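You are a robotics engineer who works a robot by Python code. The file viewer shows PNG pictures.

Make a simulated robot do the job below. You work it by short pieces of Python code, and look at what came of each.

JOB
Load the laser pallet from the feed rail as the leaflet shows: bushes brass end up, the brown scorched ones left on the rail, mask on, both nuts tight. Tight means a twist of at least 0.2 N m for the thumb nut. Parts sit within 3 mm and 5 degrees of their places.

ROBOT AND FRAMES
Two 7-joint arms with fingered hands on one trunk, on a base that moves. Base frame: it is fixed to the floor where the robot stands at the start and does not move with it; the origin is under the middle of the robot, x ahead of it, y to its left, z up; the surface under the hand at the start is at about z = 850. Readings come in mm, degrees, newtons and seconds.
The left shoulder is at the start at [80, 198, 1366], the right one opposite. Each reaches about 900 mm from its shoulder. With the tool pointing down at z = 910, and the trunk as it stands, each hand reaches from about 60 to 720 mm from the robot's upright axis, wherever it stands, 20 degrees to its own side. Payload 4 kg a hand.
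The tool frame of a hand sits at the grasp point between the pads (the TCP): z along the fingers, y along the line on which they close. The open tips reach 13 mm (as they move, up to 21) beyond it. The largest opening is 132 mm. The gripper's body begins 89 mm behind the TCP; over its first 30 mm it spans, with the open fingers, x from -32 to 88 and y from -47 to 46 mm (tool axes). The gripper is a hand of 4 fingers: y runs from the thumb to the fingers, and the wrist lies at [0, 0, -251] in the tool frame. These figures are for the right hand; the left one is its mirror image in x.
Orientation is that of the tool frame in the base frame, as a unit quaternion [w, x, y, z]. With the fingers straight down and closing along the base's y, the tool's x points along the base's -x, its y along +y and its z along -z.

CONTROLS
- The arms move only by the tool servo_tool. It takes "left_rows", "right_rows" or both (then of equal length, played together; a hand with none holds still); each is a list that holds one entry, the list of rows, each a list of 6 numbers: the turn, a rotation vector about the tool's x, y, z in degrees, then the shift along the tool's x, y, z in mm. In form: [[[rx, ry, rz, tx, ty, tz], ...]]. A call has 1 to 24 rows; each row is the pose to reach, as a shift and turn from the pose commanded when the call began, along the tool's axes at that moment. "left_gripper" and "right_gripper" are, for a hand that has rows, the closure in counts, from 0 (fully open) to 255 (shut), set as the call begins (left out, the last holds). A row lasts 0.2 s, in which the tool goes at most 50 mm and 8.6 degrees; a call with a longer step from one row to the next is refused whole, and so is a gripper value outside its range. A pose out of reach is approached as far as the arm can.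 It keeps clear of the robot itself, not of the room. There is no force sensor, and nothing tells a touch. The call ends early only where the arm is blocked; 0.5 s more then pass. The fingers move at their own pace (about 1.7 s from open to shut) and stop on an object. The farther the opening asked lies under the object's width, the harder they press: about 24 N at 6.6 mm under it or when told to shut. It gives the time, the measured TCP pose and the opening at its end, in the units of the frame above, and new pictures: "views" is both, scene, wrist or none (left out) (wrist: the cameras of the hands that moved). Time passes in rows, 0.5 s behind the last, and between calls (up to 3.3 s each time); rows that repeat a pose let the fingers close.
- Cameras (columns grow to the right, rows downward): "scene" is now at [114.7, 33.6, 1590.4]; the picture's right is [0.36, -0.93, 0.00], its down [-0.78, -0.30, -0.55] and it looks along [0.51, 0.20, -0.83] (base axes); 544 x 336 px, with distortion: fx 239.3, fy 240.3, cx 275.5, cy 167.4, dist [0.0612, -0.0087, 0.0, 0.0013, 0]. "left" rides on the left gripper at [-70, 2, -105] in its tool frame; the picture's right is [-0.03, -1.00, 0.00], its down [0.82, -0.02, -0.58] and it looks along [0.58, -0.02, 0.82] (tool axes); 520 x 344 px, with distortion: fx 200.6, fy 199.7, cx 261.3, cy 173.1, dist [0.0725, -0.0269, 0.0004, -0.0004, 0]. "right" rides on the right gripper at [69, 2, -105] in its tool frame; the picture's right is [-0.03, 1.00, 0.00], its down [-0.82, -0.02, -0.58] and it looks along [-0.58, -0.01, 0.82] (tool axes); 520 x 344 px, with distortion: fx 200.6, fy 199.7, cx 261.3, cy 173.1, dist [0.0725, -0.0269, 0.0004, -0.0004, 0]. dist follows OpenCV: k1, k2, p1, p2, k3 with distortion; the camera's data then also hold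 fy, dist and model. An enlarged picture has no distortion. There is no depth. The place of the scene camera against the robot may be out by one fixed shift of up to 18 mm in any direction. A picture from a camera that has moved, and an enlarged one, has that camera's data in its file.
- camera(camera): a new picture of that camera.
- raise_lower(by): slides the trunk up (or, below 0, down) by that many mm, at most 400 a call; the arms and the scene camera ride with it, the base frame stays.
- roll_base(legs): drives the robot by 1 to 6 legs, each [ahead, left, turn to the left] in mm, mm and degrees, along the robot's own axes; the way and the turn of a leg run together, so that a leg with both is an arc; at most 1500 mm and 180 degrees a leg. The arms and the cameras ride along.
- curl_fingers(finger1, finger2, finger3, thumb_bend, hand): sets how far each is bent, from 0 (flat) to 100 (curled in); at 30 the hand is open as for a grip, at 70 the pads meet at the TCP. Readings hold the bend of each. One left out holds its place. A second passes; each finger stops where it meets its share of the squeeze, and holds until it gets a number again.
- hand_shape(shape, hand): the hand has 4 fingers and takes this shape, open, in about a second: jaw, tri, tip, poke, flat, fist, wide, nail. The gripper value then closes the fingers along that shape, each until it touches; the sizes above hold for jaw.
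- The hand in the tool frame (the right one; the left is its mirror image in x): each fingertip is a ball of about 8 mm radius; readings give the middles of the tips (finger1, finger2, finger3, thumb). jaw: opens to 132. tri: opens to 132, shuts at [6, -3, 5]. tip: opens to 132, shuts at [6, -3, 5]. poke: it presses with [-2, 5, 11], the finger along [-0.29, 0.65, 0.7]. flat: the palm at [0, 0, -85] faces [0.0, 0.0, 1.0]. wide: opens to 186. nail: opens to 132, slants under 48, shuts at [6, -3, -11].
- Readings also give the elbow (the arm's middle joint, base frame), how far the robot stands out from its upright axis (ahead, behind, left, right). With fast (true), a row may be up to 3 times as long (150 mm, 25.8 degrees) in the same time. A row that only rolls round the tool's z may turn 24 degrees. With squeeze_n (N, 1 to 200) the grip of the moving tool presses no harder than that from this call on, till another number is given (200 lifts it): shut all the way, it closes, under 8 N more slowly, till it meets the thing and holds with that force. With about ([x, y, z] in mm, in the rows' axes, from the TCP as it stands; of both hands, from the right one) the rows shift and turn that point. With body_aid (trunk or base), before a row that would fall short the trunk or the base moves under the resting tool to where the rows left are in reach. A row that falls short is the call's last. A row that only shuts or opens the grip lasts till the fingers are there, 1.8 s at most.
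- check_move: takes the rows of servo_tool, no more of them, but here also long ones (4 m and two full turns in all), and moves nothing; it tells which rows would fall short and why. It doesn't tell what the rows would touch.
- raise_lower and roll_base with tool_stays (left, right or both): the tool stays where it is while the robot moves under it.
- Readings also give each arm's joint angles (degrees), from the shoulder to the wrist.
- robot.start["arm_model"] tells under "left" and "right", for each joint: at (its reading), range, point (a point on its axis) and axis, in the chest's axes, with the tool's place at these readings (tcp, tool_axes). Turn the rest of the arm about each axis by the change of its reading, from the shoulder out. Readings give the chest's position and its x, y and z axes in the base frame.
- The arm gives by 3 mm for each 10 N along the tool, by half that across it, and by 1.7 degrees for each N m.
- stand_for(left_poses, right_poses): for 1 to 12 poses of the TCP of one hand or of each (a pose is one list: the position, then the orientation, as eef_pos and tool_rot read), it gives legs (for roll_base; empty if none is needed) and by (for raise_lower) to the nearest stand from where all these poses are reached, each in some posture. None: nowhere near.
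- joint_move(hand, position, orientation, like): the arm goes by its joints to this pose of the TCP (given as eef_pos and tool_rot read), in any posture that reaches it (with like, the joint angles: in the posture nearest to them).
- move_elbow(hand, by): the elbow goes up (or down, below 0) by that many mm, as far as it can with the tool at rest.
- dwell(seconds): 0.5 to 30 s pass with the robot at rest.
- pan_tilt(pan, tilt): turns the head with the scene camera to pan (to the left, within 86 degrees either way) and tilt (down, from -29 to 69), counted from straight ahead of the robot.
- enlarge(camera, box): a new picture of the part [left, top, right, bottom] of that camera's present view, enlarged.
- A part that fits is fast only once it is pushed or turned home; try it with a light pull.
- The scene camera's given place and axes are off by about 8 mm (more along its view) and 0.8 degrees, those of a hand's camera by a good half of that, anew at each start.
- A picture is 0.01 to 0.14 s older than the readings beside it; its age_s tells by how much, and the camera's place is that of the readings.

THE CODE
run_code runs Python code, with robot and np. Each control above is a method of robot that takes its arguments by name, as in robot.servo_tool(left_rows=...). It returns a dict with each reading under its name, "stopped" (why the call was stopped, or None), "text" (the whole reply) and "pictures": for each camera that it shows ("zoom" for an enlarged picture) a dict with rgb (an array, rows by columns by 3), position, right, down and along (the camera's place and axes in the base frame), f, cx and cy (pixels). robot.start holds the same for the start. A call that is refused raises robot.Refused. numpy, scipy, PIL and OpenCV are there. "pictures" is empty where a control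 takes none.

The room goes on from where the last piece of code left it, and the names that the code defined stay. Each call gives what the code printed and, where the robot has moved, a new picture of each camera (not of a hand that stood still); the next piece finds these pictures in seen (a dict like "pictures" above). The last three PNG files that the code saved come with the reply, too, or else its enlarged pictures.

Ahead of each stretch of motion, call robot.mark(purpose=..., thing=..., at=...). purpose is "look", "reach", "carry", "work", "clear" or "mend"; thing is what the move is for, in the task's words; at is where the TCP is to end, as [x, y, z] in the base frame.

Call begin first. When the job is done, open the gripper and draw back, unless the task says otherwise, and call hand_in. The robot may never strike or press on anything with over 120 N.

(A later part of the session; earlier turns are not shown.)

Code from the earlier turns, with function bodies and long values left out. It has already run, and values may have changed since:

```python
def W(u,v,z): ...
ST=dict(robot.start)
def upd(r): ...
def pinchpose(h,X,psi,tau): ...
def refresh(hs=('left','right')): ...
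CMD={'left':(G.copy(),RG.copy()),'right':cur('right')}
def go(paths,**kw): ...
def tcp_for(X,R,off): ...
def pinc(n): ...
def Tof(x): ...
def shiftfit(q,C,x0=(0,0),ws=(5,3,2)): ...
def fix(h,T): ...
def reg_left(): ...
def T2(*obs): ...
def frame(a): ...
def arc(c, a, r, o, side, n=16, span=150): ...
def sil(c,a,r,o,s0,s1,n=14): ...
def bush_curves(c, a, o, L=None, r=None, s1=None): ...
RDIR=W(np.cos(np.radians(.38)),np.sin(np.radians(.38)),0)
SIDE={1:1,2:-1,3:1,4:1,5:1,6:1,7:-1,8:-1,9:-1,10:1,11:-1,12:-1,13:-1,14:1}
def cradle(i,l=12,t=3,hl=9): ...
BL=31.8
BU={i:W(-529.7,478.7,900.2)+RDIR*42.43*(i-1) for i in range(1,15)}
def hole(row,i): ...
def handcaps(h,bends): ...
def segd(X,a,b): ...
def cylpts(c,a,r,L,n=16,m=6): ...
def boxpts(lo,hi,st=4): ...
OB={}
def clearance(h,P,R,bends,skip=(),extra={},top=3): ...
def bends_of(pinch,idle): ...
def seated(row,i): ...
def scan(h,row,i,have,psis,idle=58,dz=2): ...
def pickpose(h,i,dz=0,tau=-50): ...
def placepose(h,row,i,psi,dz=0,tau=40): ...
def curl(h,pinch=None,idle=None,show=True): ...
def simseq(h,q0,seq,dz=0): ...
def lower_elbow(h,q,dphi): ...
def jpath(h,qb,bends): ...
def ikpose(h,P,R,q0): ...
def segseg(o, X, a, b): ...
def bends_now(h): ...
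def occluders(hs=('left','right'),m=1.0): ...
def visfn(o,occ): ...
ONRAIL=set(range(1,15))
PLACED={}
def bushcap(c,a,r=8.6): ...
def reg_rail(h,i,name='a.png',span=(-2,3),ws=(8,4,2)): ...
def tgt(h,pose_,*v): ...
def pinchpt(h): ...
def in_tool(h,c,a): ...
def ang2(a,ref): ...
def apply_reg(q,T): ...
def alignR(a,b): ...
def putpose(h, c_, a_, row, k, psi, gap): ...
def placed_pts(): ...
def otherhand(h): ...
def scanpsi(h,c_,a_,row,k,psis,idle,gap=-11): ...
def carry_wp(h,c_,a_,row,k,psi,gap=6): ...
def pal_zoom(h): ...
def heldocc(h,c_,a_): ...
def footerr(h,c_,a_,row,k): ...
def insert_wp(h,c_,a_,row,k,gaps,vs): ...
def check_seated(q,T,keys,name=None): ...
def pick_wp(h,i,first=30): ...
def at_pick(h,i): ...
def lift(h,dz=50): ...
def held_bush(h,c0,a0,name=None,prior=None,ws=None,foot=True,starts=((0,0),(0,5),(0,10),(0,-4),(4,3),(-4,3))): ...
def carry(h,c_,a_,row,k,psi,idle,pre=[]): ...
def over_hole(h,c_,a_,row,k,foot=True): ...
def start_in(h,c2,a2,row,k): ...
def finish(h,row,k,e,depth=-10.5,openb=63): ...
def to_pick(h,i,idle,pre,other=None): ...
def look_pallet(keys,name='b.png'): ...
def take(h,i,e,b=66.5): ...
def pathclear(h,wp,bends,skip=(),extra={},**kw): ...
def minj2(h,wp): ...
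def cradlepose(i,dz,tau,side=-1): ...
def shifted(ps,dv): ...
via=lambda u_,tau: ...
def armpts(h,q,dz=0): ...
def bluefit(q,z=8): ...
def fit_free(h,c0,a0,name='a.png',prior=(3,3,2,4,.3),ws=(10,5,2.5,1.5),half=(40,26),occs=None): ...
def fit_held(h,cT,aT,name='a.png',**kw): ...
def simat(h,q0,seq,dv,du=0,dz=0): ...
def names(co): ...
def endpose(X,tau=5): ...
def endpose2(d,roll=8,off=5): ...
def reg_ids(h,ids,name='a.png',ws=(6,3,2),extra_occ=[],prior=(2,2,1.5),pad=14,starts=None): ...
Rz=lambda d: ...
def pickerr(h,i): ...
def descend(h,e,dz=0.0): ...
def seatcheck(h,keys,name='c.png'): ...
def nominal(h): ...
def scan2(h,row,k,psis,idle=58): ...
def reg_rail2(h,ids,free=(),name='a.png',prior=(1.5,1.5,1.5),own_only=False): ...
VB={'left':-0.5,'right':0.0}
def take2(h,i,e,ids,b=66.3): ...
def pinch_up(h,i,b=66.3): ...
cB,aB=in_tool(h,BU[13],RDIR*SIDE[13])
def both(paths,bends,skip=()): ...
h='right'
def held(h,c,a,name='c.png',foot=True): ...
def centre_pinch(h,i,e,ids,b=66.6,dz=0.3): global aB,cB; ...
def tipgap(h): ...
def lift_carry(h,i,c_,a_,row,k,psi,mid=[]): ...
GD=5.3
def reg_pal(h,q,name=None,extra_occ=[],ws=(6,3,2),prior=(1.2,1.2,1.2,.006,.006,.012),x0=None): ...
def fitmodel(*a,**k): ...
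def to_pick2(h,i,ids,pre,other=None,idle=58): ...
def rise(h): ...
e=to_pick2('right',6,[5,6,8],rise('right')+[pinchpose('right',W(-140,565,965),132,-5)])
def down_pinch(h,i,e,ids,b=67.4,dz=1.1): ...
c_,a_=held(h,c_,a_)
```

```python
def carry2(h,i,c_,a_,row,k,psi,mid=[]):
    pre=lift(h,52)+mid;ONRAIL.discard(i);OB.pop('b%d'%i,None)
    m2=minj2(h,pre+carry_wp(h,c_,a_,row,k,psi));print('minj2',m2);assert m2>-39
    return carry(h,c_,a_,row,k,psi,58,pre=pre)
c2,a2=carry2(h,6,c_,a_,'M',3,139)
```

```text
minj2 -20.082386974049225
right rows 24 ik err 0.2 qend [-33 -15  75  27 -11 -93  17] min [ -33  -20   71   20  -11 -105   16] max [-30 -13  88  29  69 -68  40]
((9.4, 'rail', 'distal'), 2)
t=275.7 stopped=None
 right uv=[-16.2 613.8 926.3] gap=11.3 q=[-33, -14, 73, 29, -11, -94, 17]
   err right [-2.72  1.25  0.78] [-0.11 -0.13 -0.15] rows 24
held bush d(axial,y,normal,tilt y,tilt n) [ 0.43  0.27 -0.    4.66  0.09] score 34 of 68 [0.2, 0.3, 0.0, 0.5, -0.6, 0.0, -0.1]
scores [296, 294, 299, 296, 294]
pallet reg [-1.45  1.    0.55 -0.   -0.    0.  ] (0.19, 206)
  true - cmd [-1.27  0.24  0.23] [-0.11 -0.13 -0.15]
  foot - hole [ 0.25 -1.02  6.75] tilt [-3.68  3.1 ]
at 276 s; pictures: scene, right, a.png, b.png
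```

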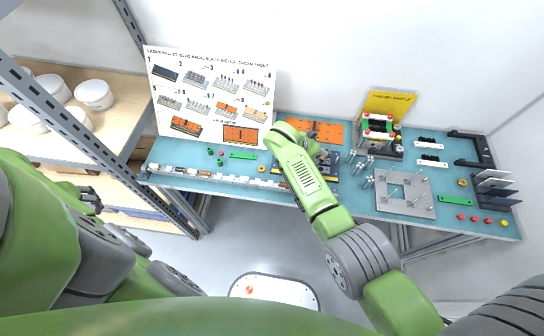

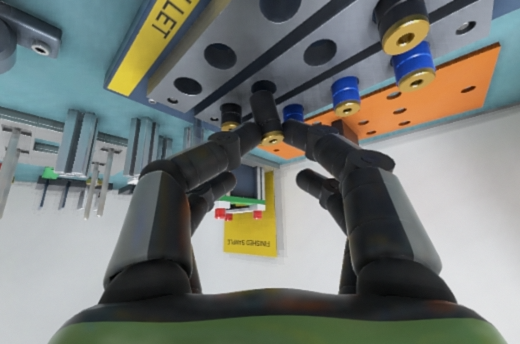

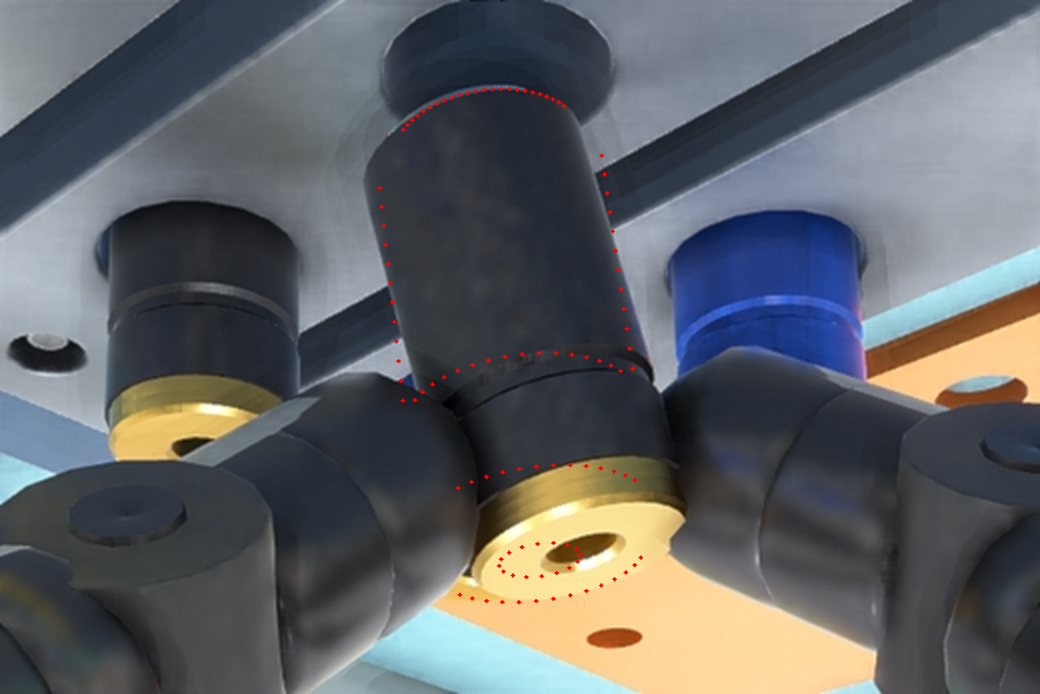

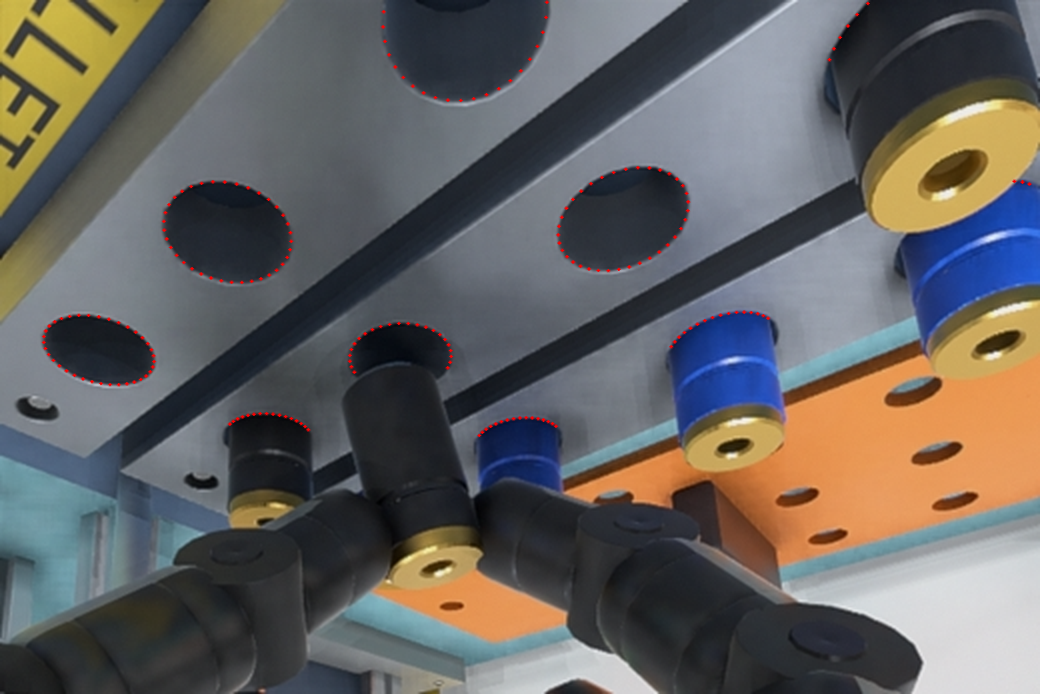

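```python
def held_wide(h,c,a,name='c.png',foot=True):
    best=None;import io,contextlib
    for dy in(-3,0,3):
        for ty in(-14,-7,0,7,14):
            a1=a+np.radians(ty)*np.array([0,1.,0]);a1/=np.linalg.norm(a1);p=c+a*(BL/2-GD)+[0,dy,0];c1=p-a1*(BL/2-GD)
            with contextlib.redirect_stdout(io.StringIO()): c3,a3=held_bush(h,c1,a1,None,foot=foot,starts=((0,0),(0,5),(0,-5)))
            if best is None or held_bush.score>best[0]: best=(held_bush.score,c3,a3)
    return held(h,best[1],best[2],name,foot)
c2,a2=held_wide(h,c_,a_);tipgap(h)
scanpsi(h,c2,a2,'M',3,[155,150,145,139,133,127,120],58,gap=-8)
```

```text
held bush d(axial,y,normal,tilt y,tilt n) [ 0.08 -0.01  0.15 -0.09  0.15] score 73 of 100 [-0.1, 0.3, 0.2, -0.4, 0.8, 0.6, 0.1]
held bush d(axial,y,normal,tilt y,tilt n) [ 0.03 -0.02  0.07 -0.05  0.06] score 73 of 101 [-0.1, 0.4, 0.1, -0.5, 0.8, 0.5, 0.1]
in tool [24.9  1.1 13.8] [-36.6  12.6 -42.3]
tip gap 10.7
155 [(1.7, 'M4', 'distal'), (6.3, 'strips', 'distal'), (10.7, 'b12', 'camera')]
150 [(3.4, 'M4', 'distal'), (6.3, 'strips', 'distal'), (12.7, 'b12', 'camera')]
145 [(5.2, 'M4', 'distal'), (6.3, 'strips', 'distal'), (14.1, 'B3', 'distal')]
139 [(6.3, 'strips', 'distal'), (7.5, 'M4', 'distal'), (12.6, 'B3', 'distal')]
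133 [(6.2, 'strips', 'distal'), (9.7, 'M4', 'distal'), (11.1, 'B3', 'distal')]
127 [(6.3, 'strips', 'distal'), (9.7, 'B3', 'distal'), (10.7, 'M4', 'distal')]
120 [(6.2, 'strips', 'distal'), (8.2, 'B3', 'distal'), (12.6, 'M4', 'distal')]
at 276 s; pictures: scene, c.png
```

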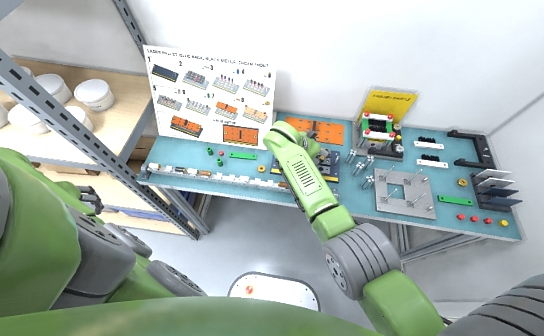

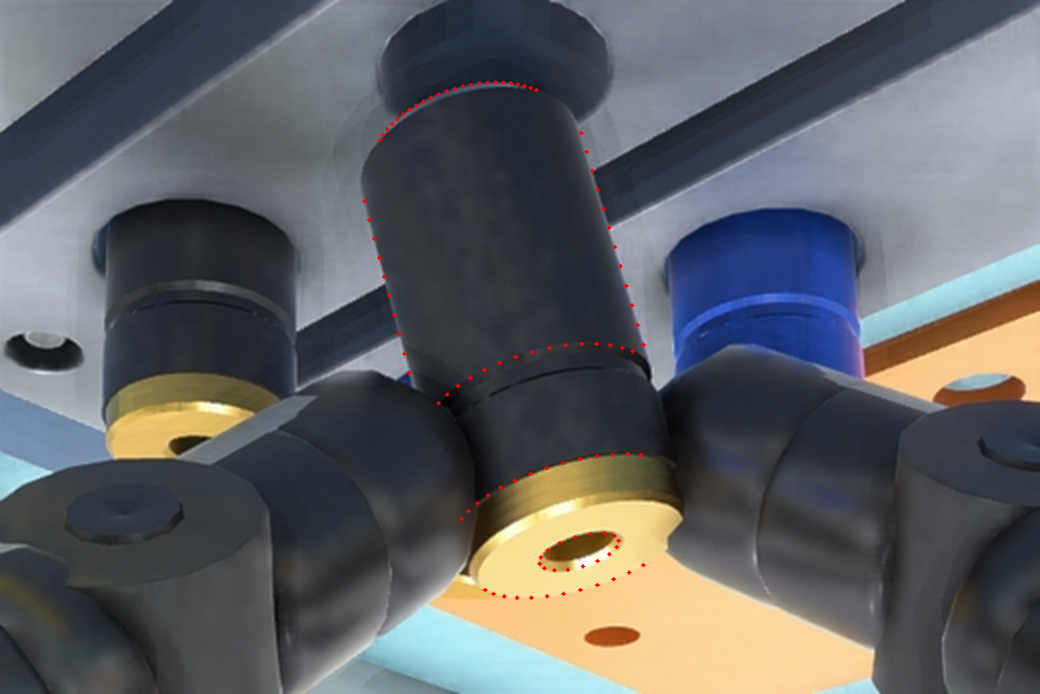

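```python
q=pal_zoom(h);Tp=reg_pal(h,q,None,heldocc(h,c2,a2));fix(h,Tp)
wp=insert_wp(h,c2,a2,'M',3,[6.5],[3]);print(minj2(h,wp))
go({h:wp},blend=0.3,wmax=4)
def over_hole(h,c_,a_,row,k,foot=True):
    c2,a2=held(h,c_,a_,'a.png',foot)
    if held_bush.score<55: c2,a2=held_wide(h,c_,a_,'a.png',foot)
    q=pal_zoom(h);Tp=reg_pal(h,q,'b.png',heldocc(h,c2,a2));fix(h,Tp);footerr(h,c2,a2,row,k)
    return c2,a2
c2,a2=over_hole(h,c2,a2,'M',3)
```

```text
scores [294, 293, 293, 293, 293]
pallet reg [-1.45  1.    0.55 -0.   -0.    0.  ] (0.2, 204)
  true - cmd [-1.27  0.24  0.22] [-0.11 -0.13 -0.15]
-27.60242555121259
t=277.0 stopped=None
 right uv=[ -9.  609.9 926. ] gap=11.3 q=[-32, -27, 77, 40, -15, -82, 19]
   err right [-1.17  1.38  1.36] [-0.11 -0.25 -0.27] rows 4
held bush d(axial,y,normal,tilt y,tilt n) [ 0.   -0.02  0.03 -0.04  0.06] score 73 of 98 [-0.5, 0.9, 0.1, -0.4, 0.7, 0.5, 0.1]
held bush d(axial,y,normal,tilt y,tilt n) [ 0.02 -0.01  0.02 -0.02 -0.02] score 75 of 98 [-0.5, 0.8, 0.1, -0.3, 0.6, 0.5, 0.1]
in tool [24.9  1.1 13.8] [-36.5  12.5 -42.3]
scores [283, 283, 281, 288, 284]
pallet reg [-0.86  1.39  1.03 -0.   -0.    0.21] (0.2, 197)
  true - cmd [-0.3  -0.12  0.33] [-0.11 -0.25 -0.48]
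  foot - hole [ 1.04 -0.3   6.59] tilt [-0.13 -0.1 ]
at 277 s; pictures: scene, right, a.png, b.png
```

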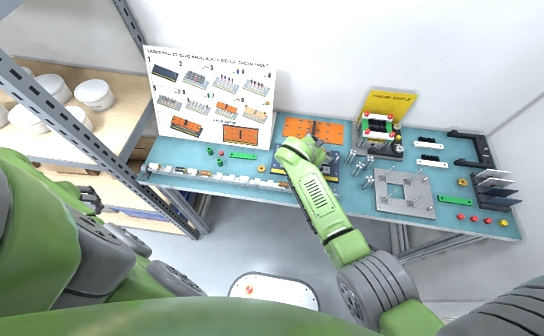

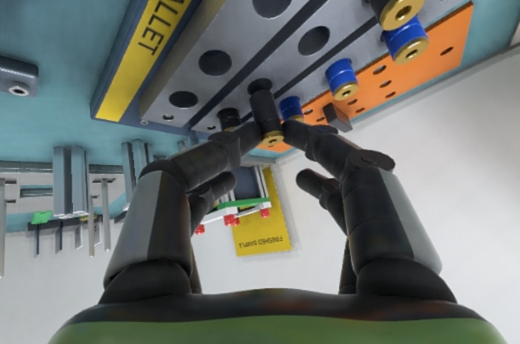

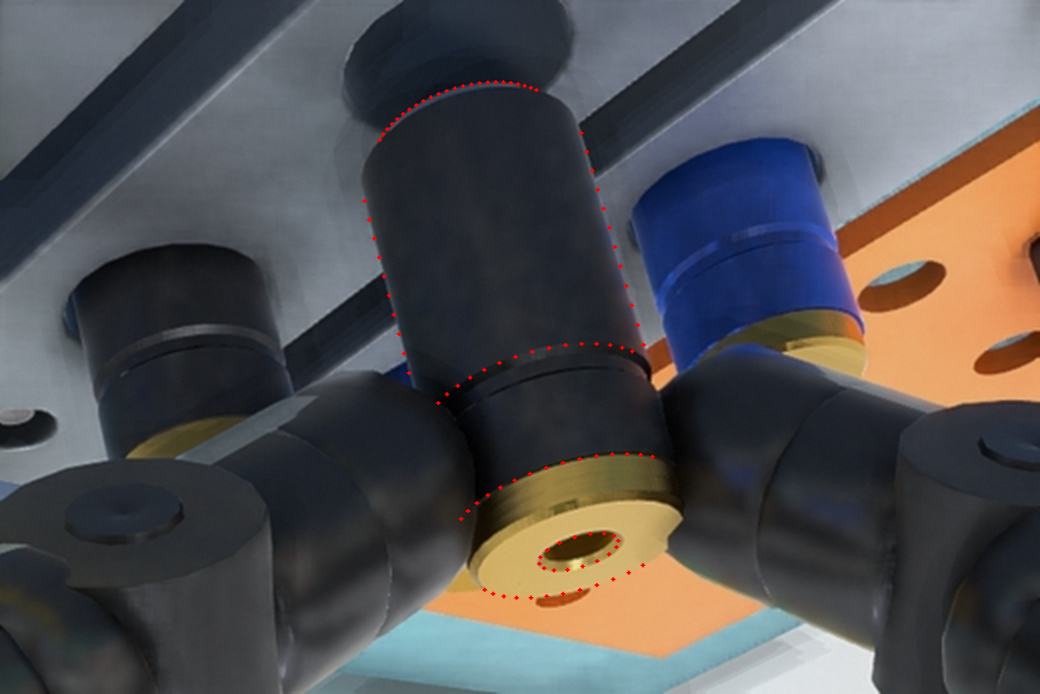

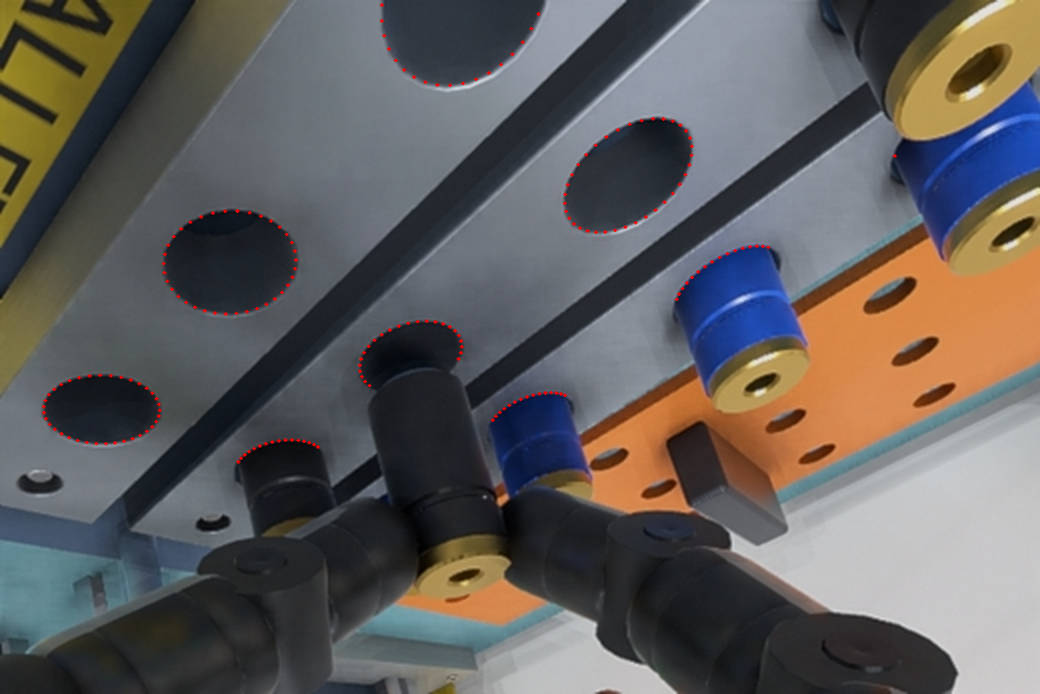

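```python
ok,e=start_in(h,c2,a2,'M',3)
if ok:
    go({h:[(CMD[h][0]+[0,0,-9-e[2]],CMD[h][1],3)]},blend=0.3,quiet=True)
    robot.mark(purpose='clear',thing='black bush',at=(CMD[h][0]+[0,0,50]).tolist())
    upd(robot.curl_fingers(hand=h,finger1=61.5,thumb_bend=63.5));refresh([h]);PLACED['M',3]='black';print(ST['right_fingertips'])
```

```text
held bush d(axial,y,normal,tilt y,tilt n) [ 0.02  0.05  0.01 -0.14  0.47] score 54 of 75 [-0.3, 0.2, 0.0, -0.4, 0.7, 0.5]
scores [268, 272, 272, 272, 272]
pallet reg [-0.68  1.47  1.49 -0.   -0.    0.14] (0.21, 188)
  true - cmd [-0.63  0.01 -0.95] [-0.08 -0.34 -0.41]
  foot - hole [-0.21  0.37 -6.28] tilt [-0.31 -0.48]
in the hole
[[18.1, 22.6, 5.5], [-17.8, 29.7, 6.2], [-18.3, -30.5, 6.3], [18.2, -18.8, 4.4]]
at 280 s; pictures: scene, right, a.png
```

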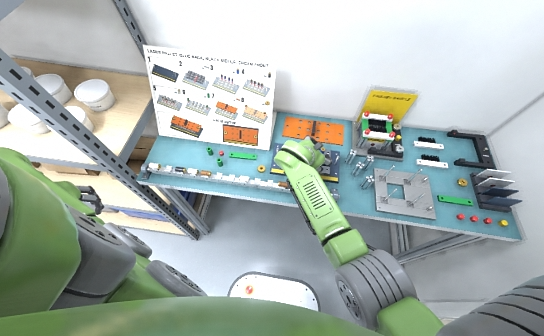

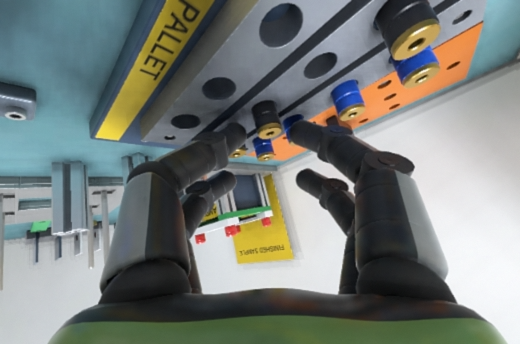

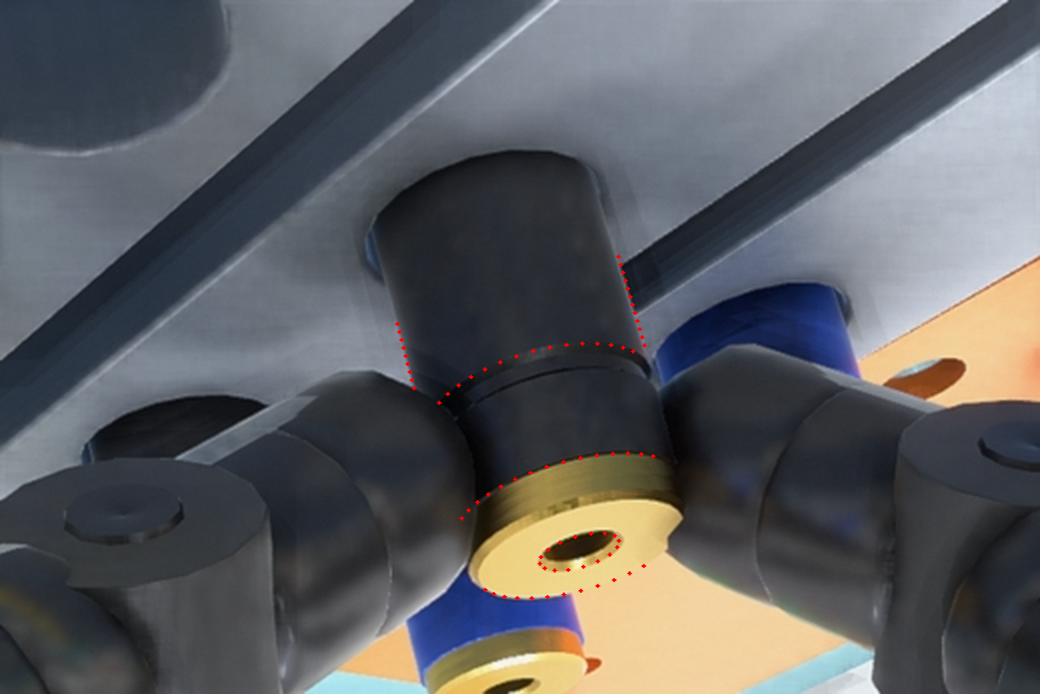

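```python
seatcheck('right',[('M',3)],name=None)
GD=5.6
e=to_pick2('right',3,[3,4,5],rise('right'))
```

```text
scores [274, 274, 274, 271, 274]
pallet reg [-1.07  0.92 -0.19 -0.   -0.    0.  ] (0.24, 203)
  top of ('M', 3) off by [ 0.4 -0.  -0.2] (0.12, 45)
right rows 23 ik err 0.2 qend [-45  10  50  19  61 -58  38] min [-45 -29  50  19 -16 -96  17] max [-31  10  84  42  61 -58  48]
((1.6, 'M3', 'distal'), 0) -29.113481169773767
t=285.1 stopped=None
 right uv=[-420.7  479.9  903.4] gap=27.0 q=[-45, 10, 49, 19, 61, -57, 38]
   err right [-1.66  0.51 -0.2 ] [ 0.32 -0.26 -0.12] rows 23
rail reg [-2.6  -0.36 -0.91] (0.25, 204) [127. 277.  83. 132. 125. 277.]
  true - cmd [0.93 0.87 0.71] [ 0.32 -0.26 -0.12]
pinch - wanted [ 0.9  0.8 14.6]
at 285 s; pictures: scene, right, a.png
```

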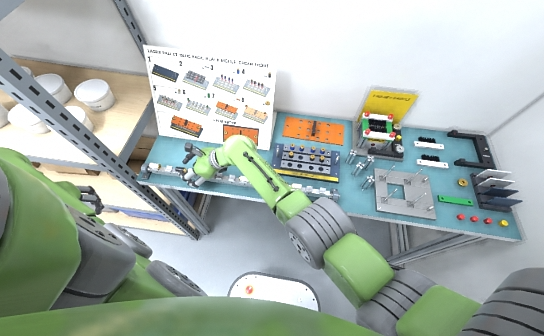

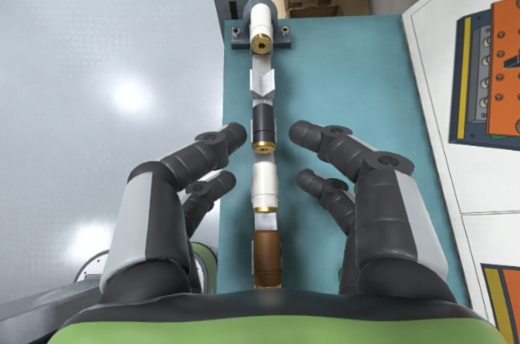

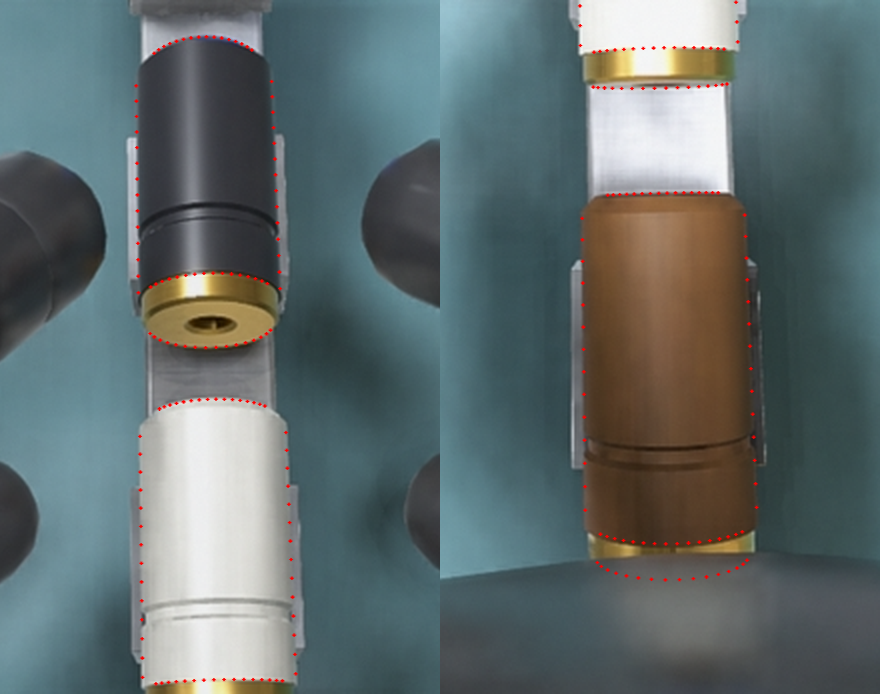

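```python
def centre_pinch(h,i,e,ids,b=67.1,dz=1.1):
    global cB,aB
    for it in range(3):
        d=np.array([0,VB[h],dz])-e
        if abs(d[1])<(0.55 if it==0 else 0.8) and abs(d[2])<0.8 and abs(d[0])<1.5: break
        assert it<2,'not centred'
        if abs(d[0])<1: d[0]=0
        go({h:[(CMD[h][0]+W(*d*0.85),CMD[h][1],4)]},blend=0.3,quiet=True);reg_rail2(h,ids,name='d.png');e=pickerr(h,i)
    cB,aB=in_tool(h,BU[i],RDIR*SIDE[i]);curl(h,b)
curl(h,63)
c_,a_=down_pinch(h,3,e,[3,4,5],b=67.1)
```

```text
curl right None [63.0, 57.0, 57.0, 63.0] [[17.4, 20.6, 5.4], [-17.8, 29.7, 6.2], [-18.3, -30.5, 6.3], [18.2, -18.8, 4.4]]
rail reg [-1.78 -1.21  0.18] (0.4, 233) [123. 261. 147. 259. 123. 262.]
  true - cmd [0.67 0.12 1.46] [ 0.25 -0.09 -0.26]
pinch - wanted [-0.2 -1.   1.5]
rail reg [-2.2   1.15 -1.17] (0.42, 225) [120. 158. 156. 110. 129. 247.]
  true - cmd [ 1.86 -0.04  0.76] [ 0.36 -0.24 -0.28]
pinch - wanted [ 0.9 -0.6  0.4]
curl right None [66.0, 57.0, 57.0, 67.0] [[18.0, 15.3, 5.8], [-17.8, 29.7, 6.2], [-18.3, -30.5, 6.3], [18.3, -13.8, 6.6]]
gap 12.6
held bush d(axial,y,normal,tilt y,tilt n) [ 0.49  0.17  0.15 -1.02  3.34] score 73 of 112 [-0.3, 0.6, 0.3, -0.5, 0.8, 1.0, -0.1]
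held bush d(axial,y,normal,tilt y,tilt n) [ 0.04  0.02  0.05  0.13 -0.05] score 71 of 112 [-0.2, 0.6, 0.1, -0.5, 0.9, 1.0, 0.0]
in tool [24.3  0.9 13.8] [-34.4  -0.6 -45.8]
at 289 s; pictures: scene, right, d.png, c.png
```

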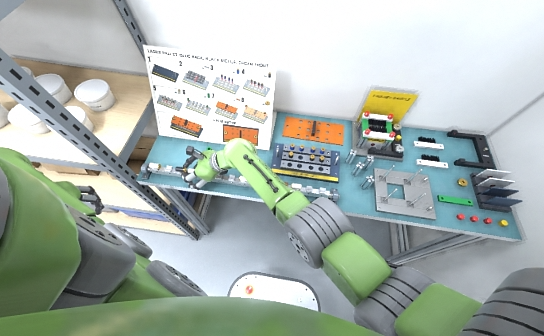

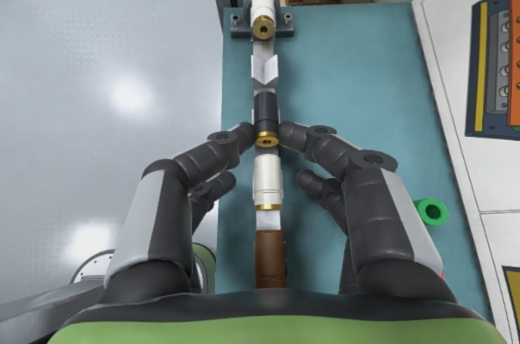

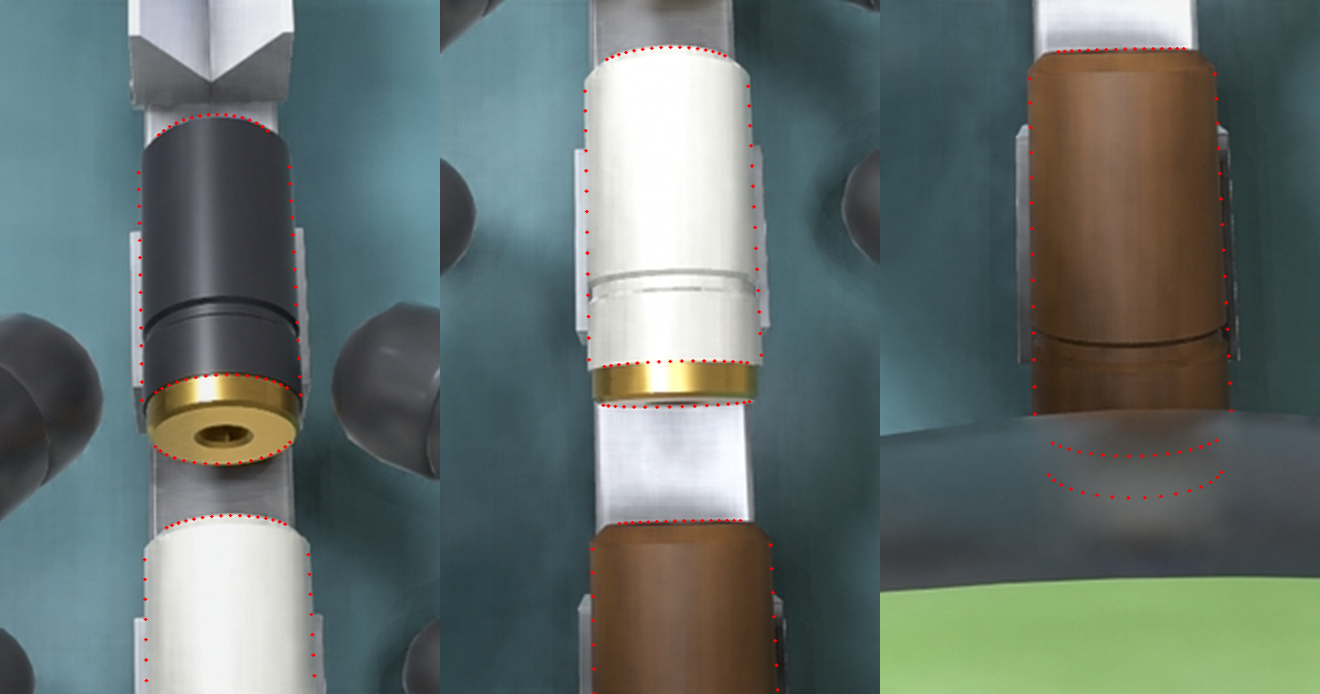

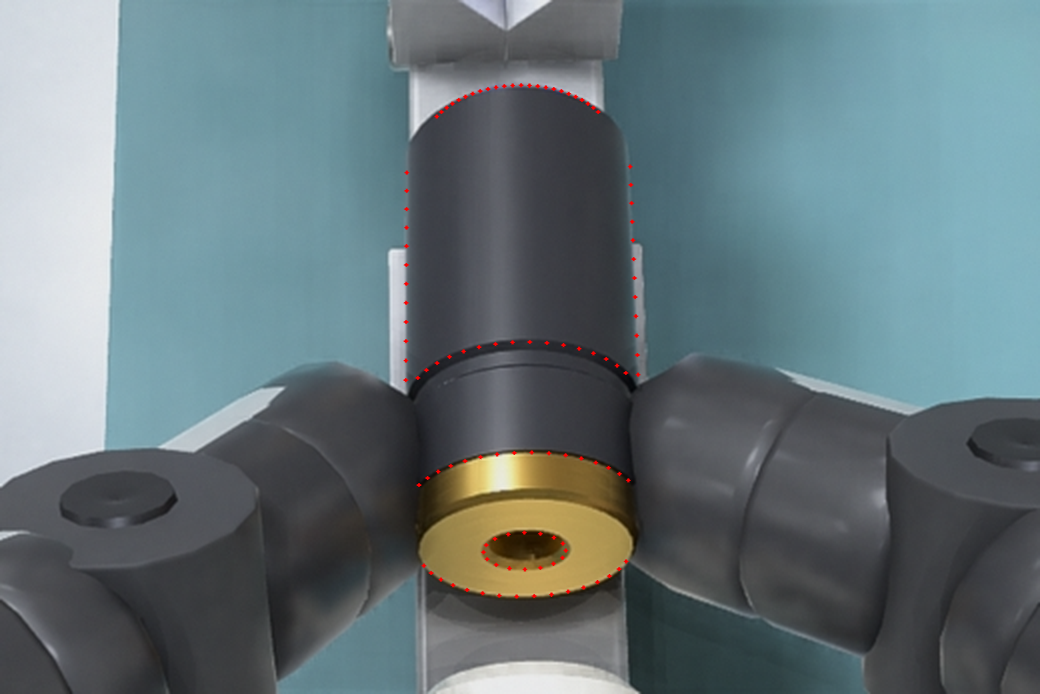

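```python
g=tipgap(h);c_,a_=held(h,c_,a_)
scanpsi(h,c_,a_,'M',2,[142,138,134,130,126,122],58,gap=-8)
```

```text
tip gap 9.7
held bush d(axial,y,normal,tilt y,tilt n) [ 0.02 -0.04  0.08 -0.27  0.23] score 75 of 112 [-0.2, 0.6, 0.2, -0.6, 0.7, 0.9, -0.1]
held bush d(axial,y,normal,tilt y,tilt n) [ 0.03  0.01  0.04  0.09 -0.06] score 74 of 112 [-0.3, 0.6, 0.1, -0.6, 0.7, 0.9, 0.0]
in tool [24.4  0.9 13.7] [-34.3  -0.8 -45.9]
142 [(2.4, 'M1', 'distal'), (9.1, 'B1', 'DIP'), (10.3, 'strips', 'distal')]
138 [(3.8, 'M1', 'distal'), (7.5, 'B1', 'DIP'), (10.2, 'strips', 'distal')]
134 [(5.3, 'M1', 'distal'), (6.2, 'B1', 'DIP'), (9.2, 'B2', 'distal')]
130 [(5.3, 'B1', 'DIP'), (6.9, 'M1', 'distal'), (8.1, 'B2', 'distal')]
126 [(4.7, 'B1', 'DIP'), (7.0, 'B2', 'distal'), (8.6, 'M1', 'distal')]
122 [(4.1, 'B1', 'DIP'), (5.9, 'B2', 'distal'), (10.2, 'M1', 'distal')]
at 289 s; pictures: scene, c.png
```

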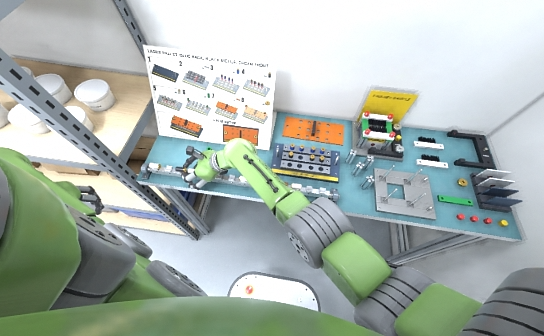

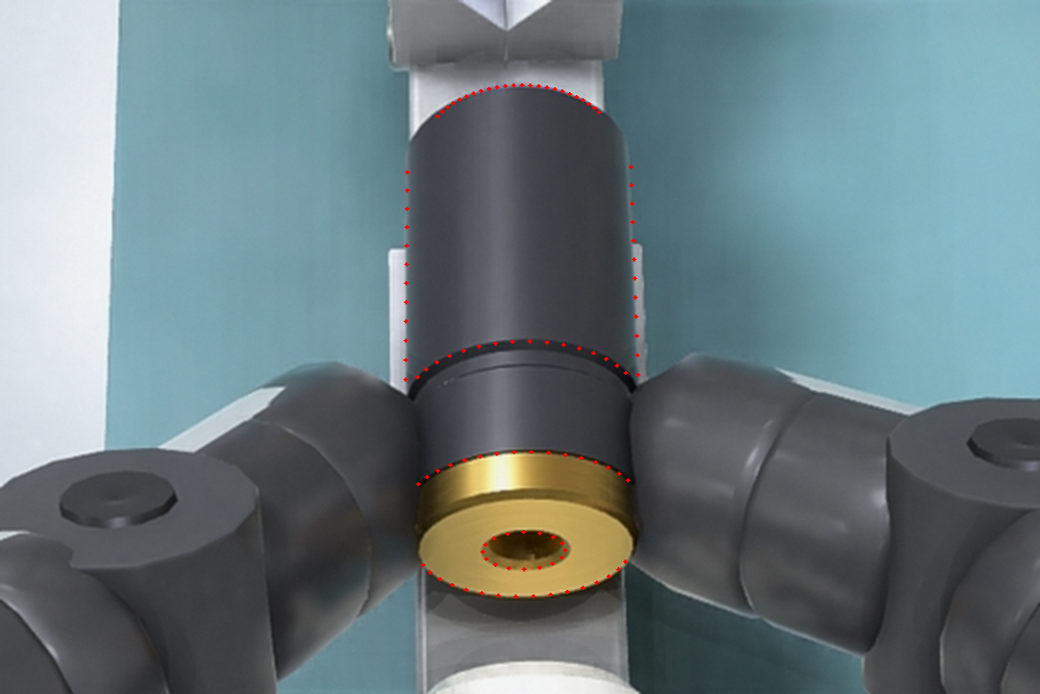

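```python
c2,a2=carry2(h,3,c_,a_,'M',2,132)
```

```text
minj2 -1.6095108672308729
right rows 24 ik err 0.2 qend [ -36    0   66   20   -5 -102   28] min [ -45   -2   45   14   -5 -110   28] max [-36  13  74  21  63 -56  50]
((9.4, 'b4', 'distal'), 0)
t=294.0 stopped=None
 right uv=[-53.  613.2 924.1] gap=9.4 q=[-36, 0, 67, 19, -5, -102, 29]
   err right [-1.26  0.3   0.04] [-0.01  0.06 -0.43] rows 24
held bush d(axial,y,normal,tilt y,tilt n) [-0.12 -0.09  0.53  0.25 -0.72] score 71 of 107 [-0.5, 0.3, 0.3, -0.2, 1.0, 0.8, 0.1]
held bush d(axial,y,normal,tilt y,tilt n) [0.07 0.01 0.08 0.04 0.02] score 75 of 109 [-0.6, 0.5, 0.6, -0.2, 1.0, 0.7, 0.1]
in tool [25.   0.8 13.3] [-34.9  -0.5 -45.5]
scores [307, 307, 306, 309, 309]
pallet reg [-1.19  0.89  0.81 -0.   -0.    0.  ] (0.19, 210)
  true - cmd [-0.06 -0.6  -0.77] [-0.01  0.06 -0.43]
  foot - hole [-0.71 -1.31  5.19] tilt [0.38 0.69]
at 294 s; pictures: scene, right, a.png, b.png
```

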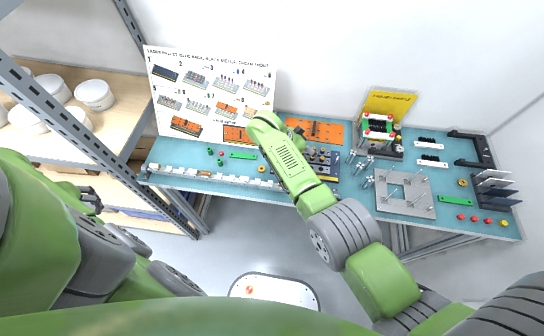

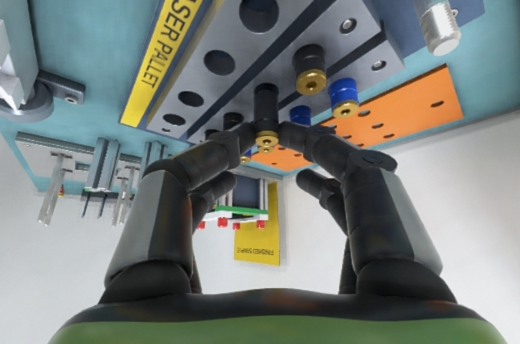

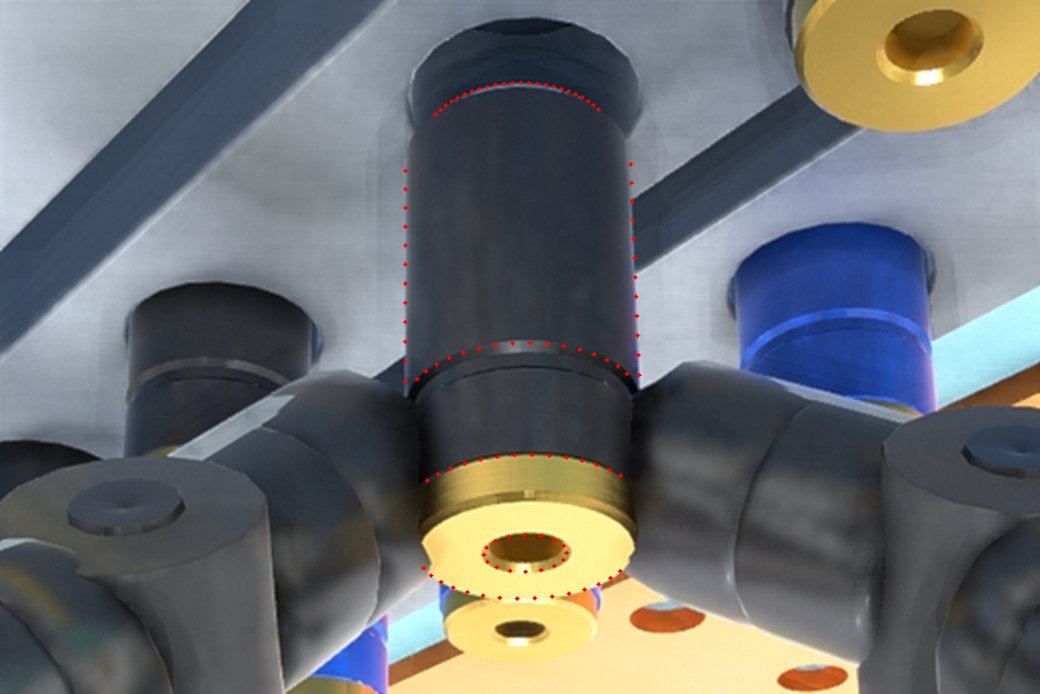

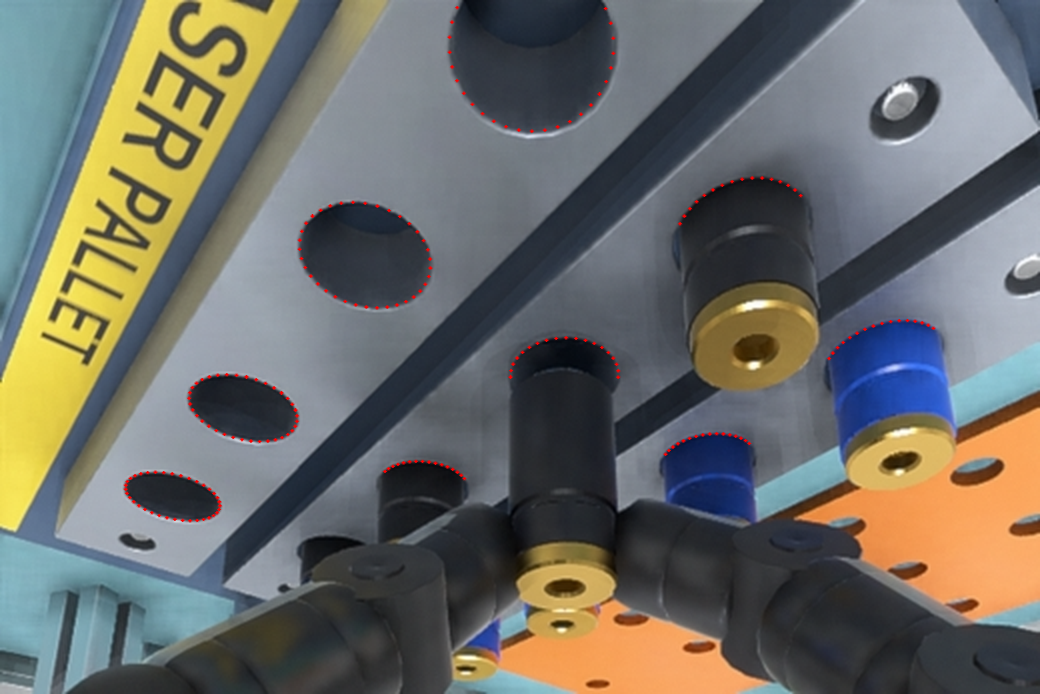

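```python
ok,e=start_in(h,c2,a2,'M',2)
if ok:
    finish(h,'M',2,e,depth=-9)
    keep=dict(PLACED)
    def nominal(h):
        i=12 if h=='left' else 4;P,R=pickpose(h,i);return R.T@(BU[i]-P),R.T@(RDIR*SIDE[i])
    def scan2(h,row,k,psis,idle=58):
        c_,a_=nominal(h);ex=placed_pts()
        print(h,row,k,[(psi,)+clearance(h,*putpose(h,c_,a_,row,k,psi,-9),bends_of(63.3,idle),extra=ex,top=1)[0] for psi in psis])
    scan2('right','F',4,[180,170,160,150,140,130]);PLACED['F',4]='c'
    scan2('right','F',3,[150,145,140,135,130,125]);PLACED['F',3]='c'
    scan2('left','F',1,[-180,-170,-160,-150,-140]);PLACED['F',1]='c'
    scan2('left','F',2,[-145,-140,-135,-130,-125]);PLACED.pop(('F',1))
    scan2('left','F',2,[-160,-150,-145,-140,-135]);PLACED['F',2]='c'
    scan2('left','F',1,[-150,-145,-140,-135,-130,-120])
    PLACED.clear();PLACED.update(keep)
```

```text
held bush d(axial,y,normal,tilt y,tilt n) [ 0.01 -0.01  0.03  0.22  2.09] score 56 of 85 [-0.3, 0.3, 0.1, -0.7, 0.9, 1.0]
scores [259, 264, 261, 261, 261]
pallet reg [-1.74  0.2   0.96 -0.   -0.    0.17] (0.25, 197)
  true - cmd [-0.74 -0.34  0.18] [-0.1  -0.02 -0.42]
  foot - hole [ 0.15  0.72 -4.03] tilt [-1.8  -1.14]
in the hole
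curl right None [63.0, 57.0, 57.0, 63.0] [[18.6, 20.0, 5.2], [-17.8, 29.7, 6.2], [-18.3, -30.5, 6.3], [17.9, -18.6, 5.4]]
right F 4 [(180, 9.1, 'strips', 'distal'), (170, 9.1, 'strips', 'distal'), (160, 9.0, 'strips', 'distal'), (150, 9.0, 'strips', 'distal'), (140, 7.5, 'M3', 'DIP'), (130, 3.9, 'M3', 'DIP')]
right F 3 [(150, 3.8, 'F4', 'distal'), (145, 5.3, 'F4', 'distal'), (140, 6.8, 'F4', 'distal'), (135, 6.3, 'M2', 'DIP'), (130, 4.9, 'M2', 'DIP'), (125, 4.4, 'M2', 'DIP')]
left F 1 [(-180, 9.1, 'strips', 'distal'), (-170, 9.1, 'strips', 'distal'), (-160, 9.0, 'strips', 'distal'), (-150, 9.0, 'strips', 'distal'), (-140, 7.6, 'M2', 'DIP')]
left F 2 [(-145, 2.4, 'F3', 'DIP'), (-140, 3.6, 'F3', 'DIP'), (-135, 5.4, 'F3', 'DIP'), (-130, 5.2, 'M3', 'DIP'), (-125, 4.3, 'M3', 'DIP')]
left F 2 [(-160, -0.4, 'F3', 'distal'), (-150, 1.4, 'F3', 'distal'), (-145, 2.4, 'F3', 'DIP'), (-140, 3.6, 'F3', 'DIP'), (-135, 5.4, 'F3', 'DIP')]
left F 1 [(-150, -1.4, 'F2', 'distal'), (-145, 0.2, 'F2', 'distal'), (-140, 1.9, 'F2', 'distal'), (-135, 3.9, 'F2', 'distal'), (-130, 4.0, 'M2', 'DIP'), (-120, 2.5, 'M2', 'DIP')]
at 298 s; pictures: scene, right, a.png
```

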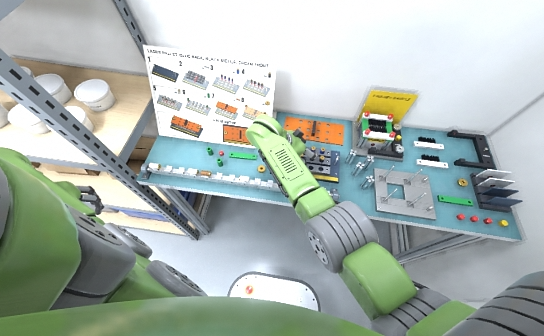

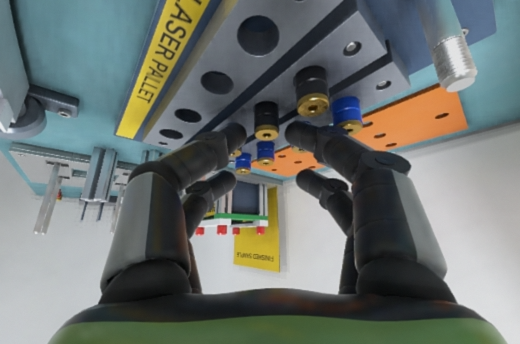

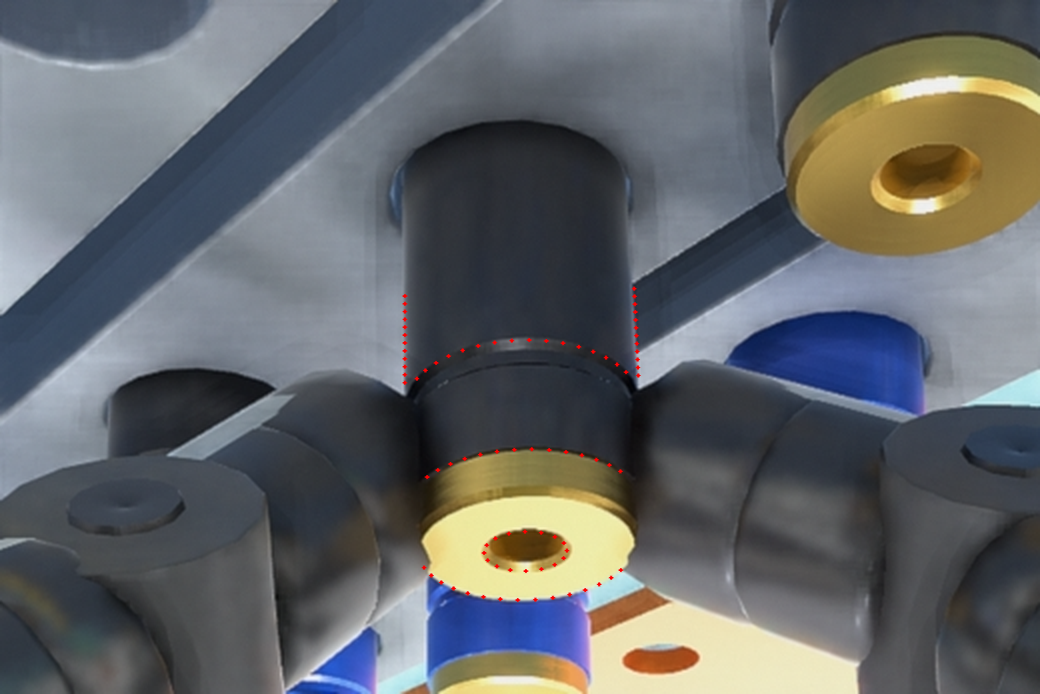

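```python
seatcheck('right',[('M',2)],name=None)
e=to_pick2('right',4,[4,5],rise('right'))
```

```text
scores [265, 268, 268, 268, 268]
pallet reg [-2.87  0.01  0.74 -0.   -0.    0.  ] (0.24, 194)
  top of ('M', 2) off by [0.  0.  0.6] (0.34, 46)
right rows 22 ik err 0.2 qend [-40   0  56  25  63 -63  38] min [ -40   -3   56   20   -6 -110   28] max [-36   2  73  26  63 -63  49]
((3.3, 'M2', 'distal'), 0) -3.298973858901266
t=302.4 stopped=None
 right uv=[-377.2  481.3  903. ] gap=23.5 q=[-41, 1, 56, 24, 63, -63, 38]
   err right [-0.56  1.55 -0.66] [ 0.09 -0.35  0.11] rows 22
rail reg [-1.87  0.76 -1.16] (0.26, 209) [279. 279. 275. 279. 177. 275.]
  true - cmd [1.31 0.79 0.51] [ 0.09 -0.35  0.11]
pinch - wanted [ 1.2  0.7 14.4]
at 302 s; pictures: scene, right, a.png
```

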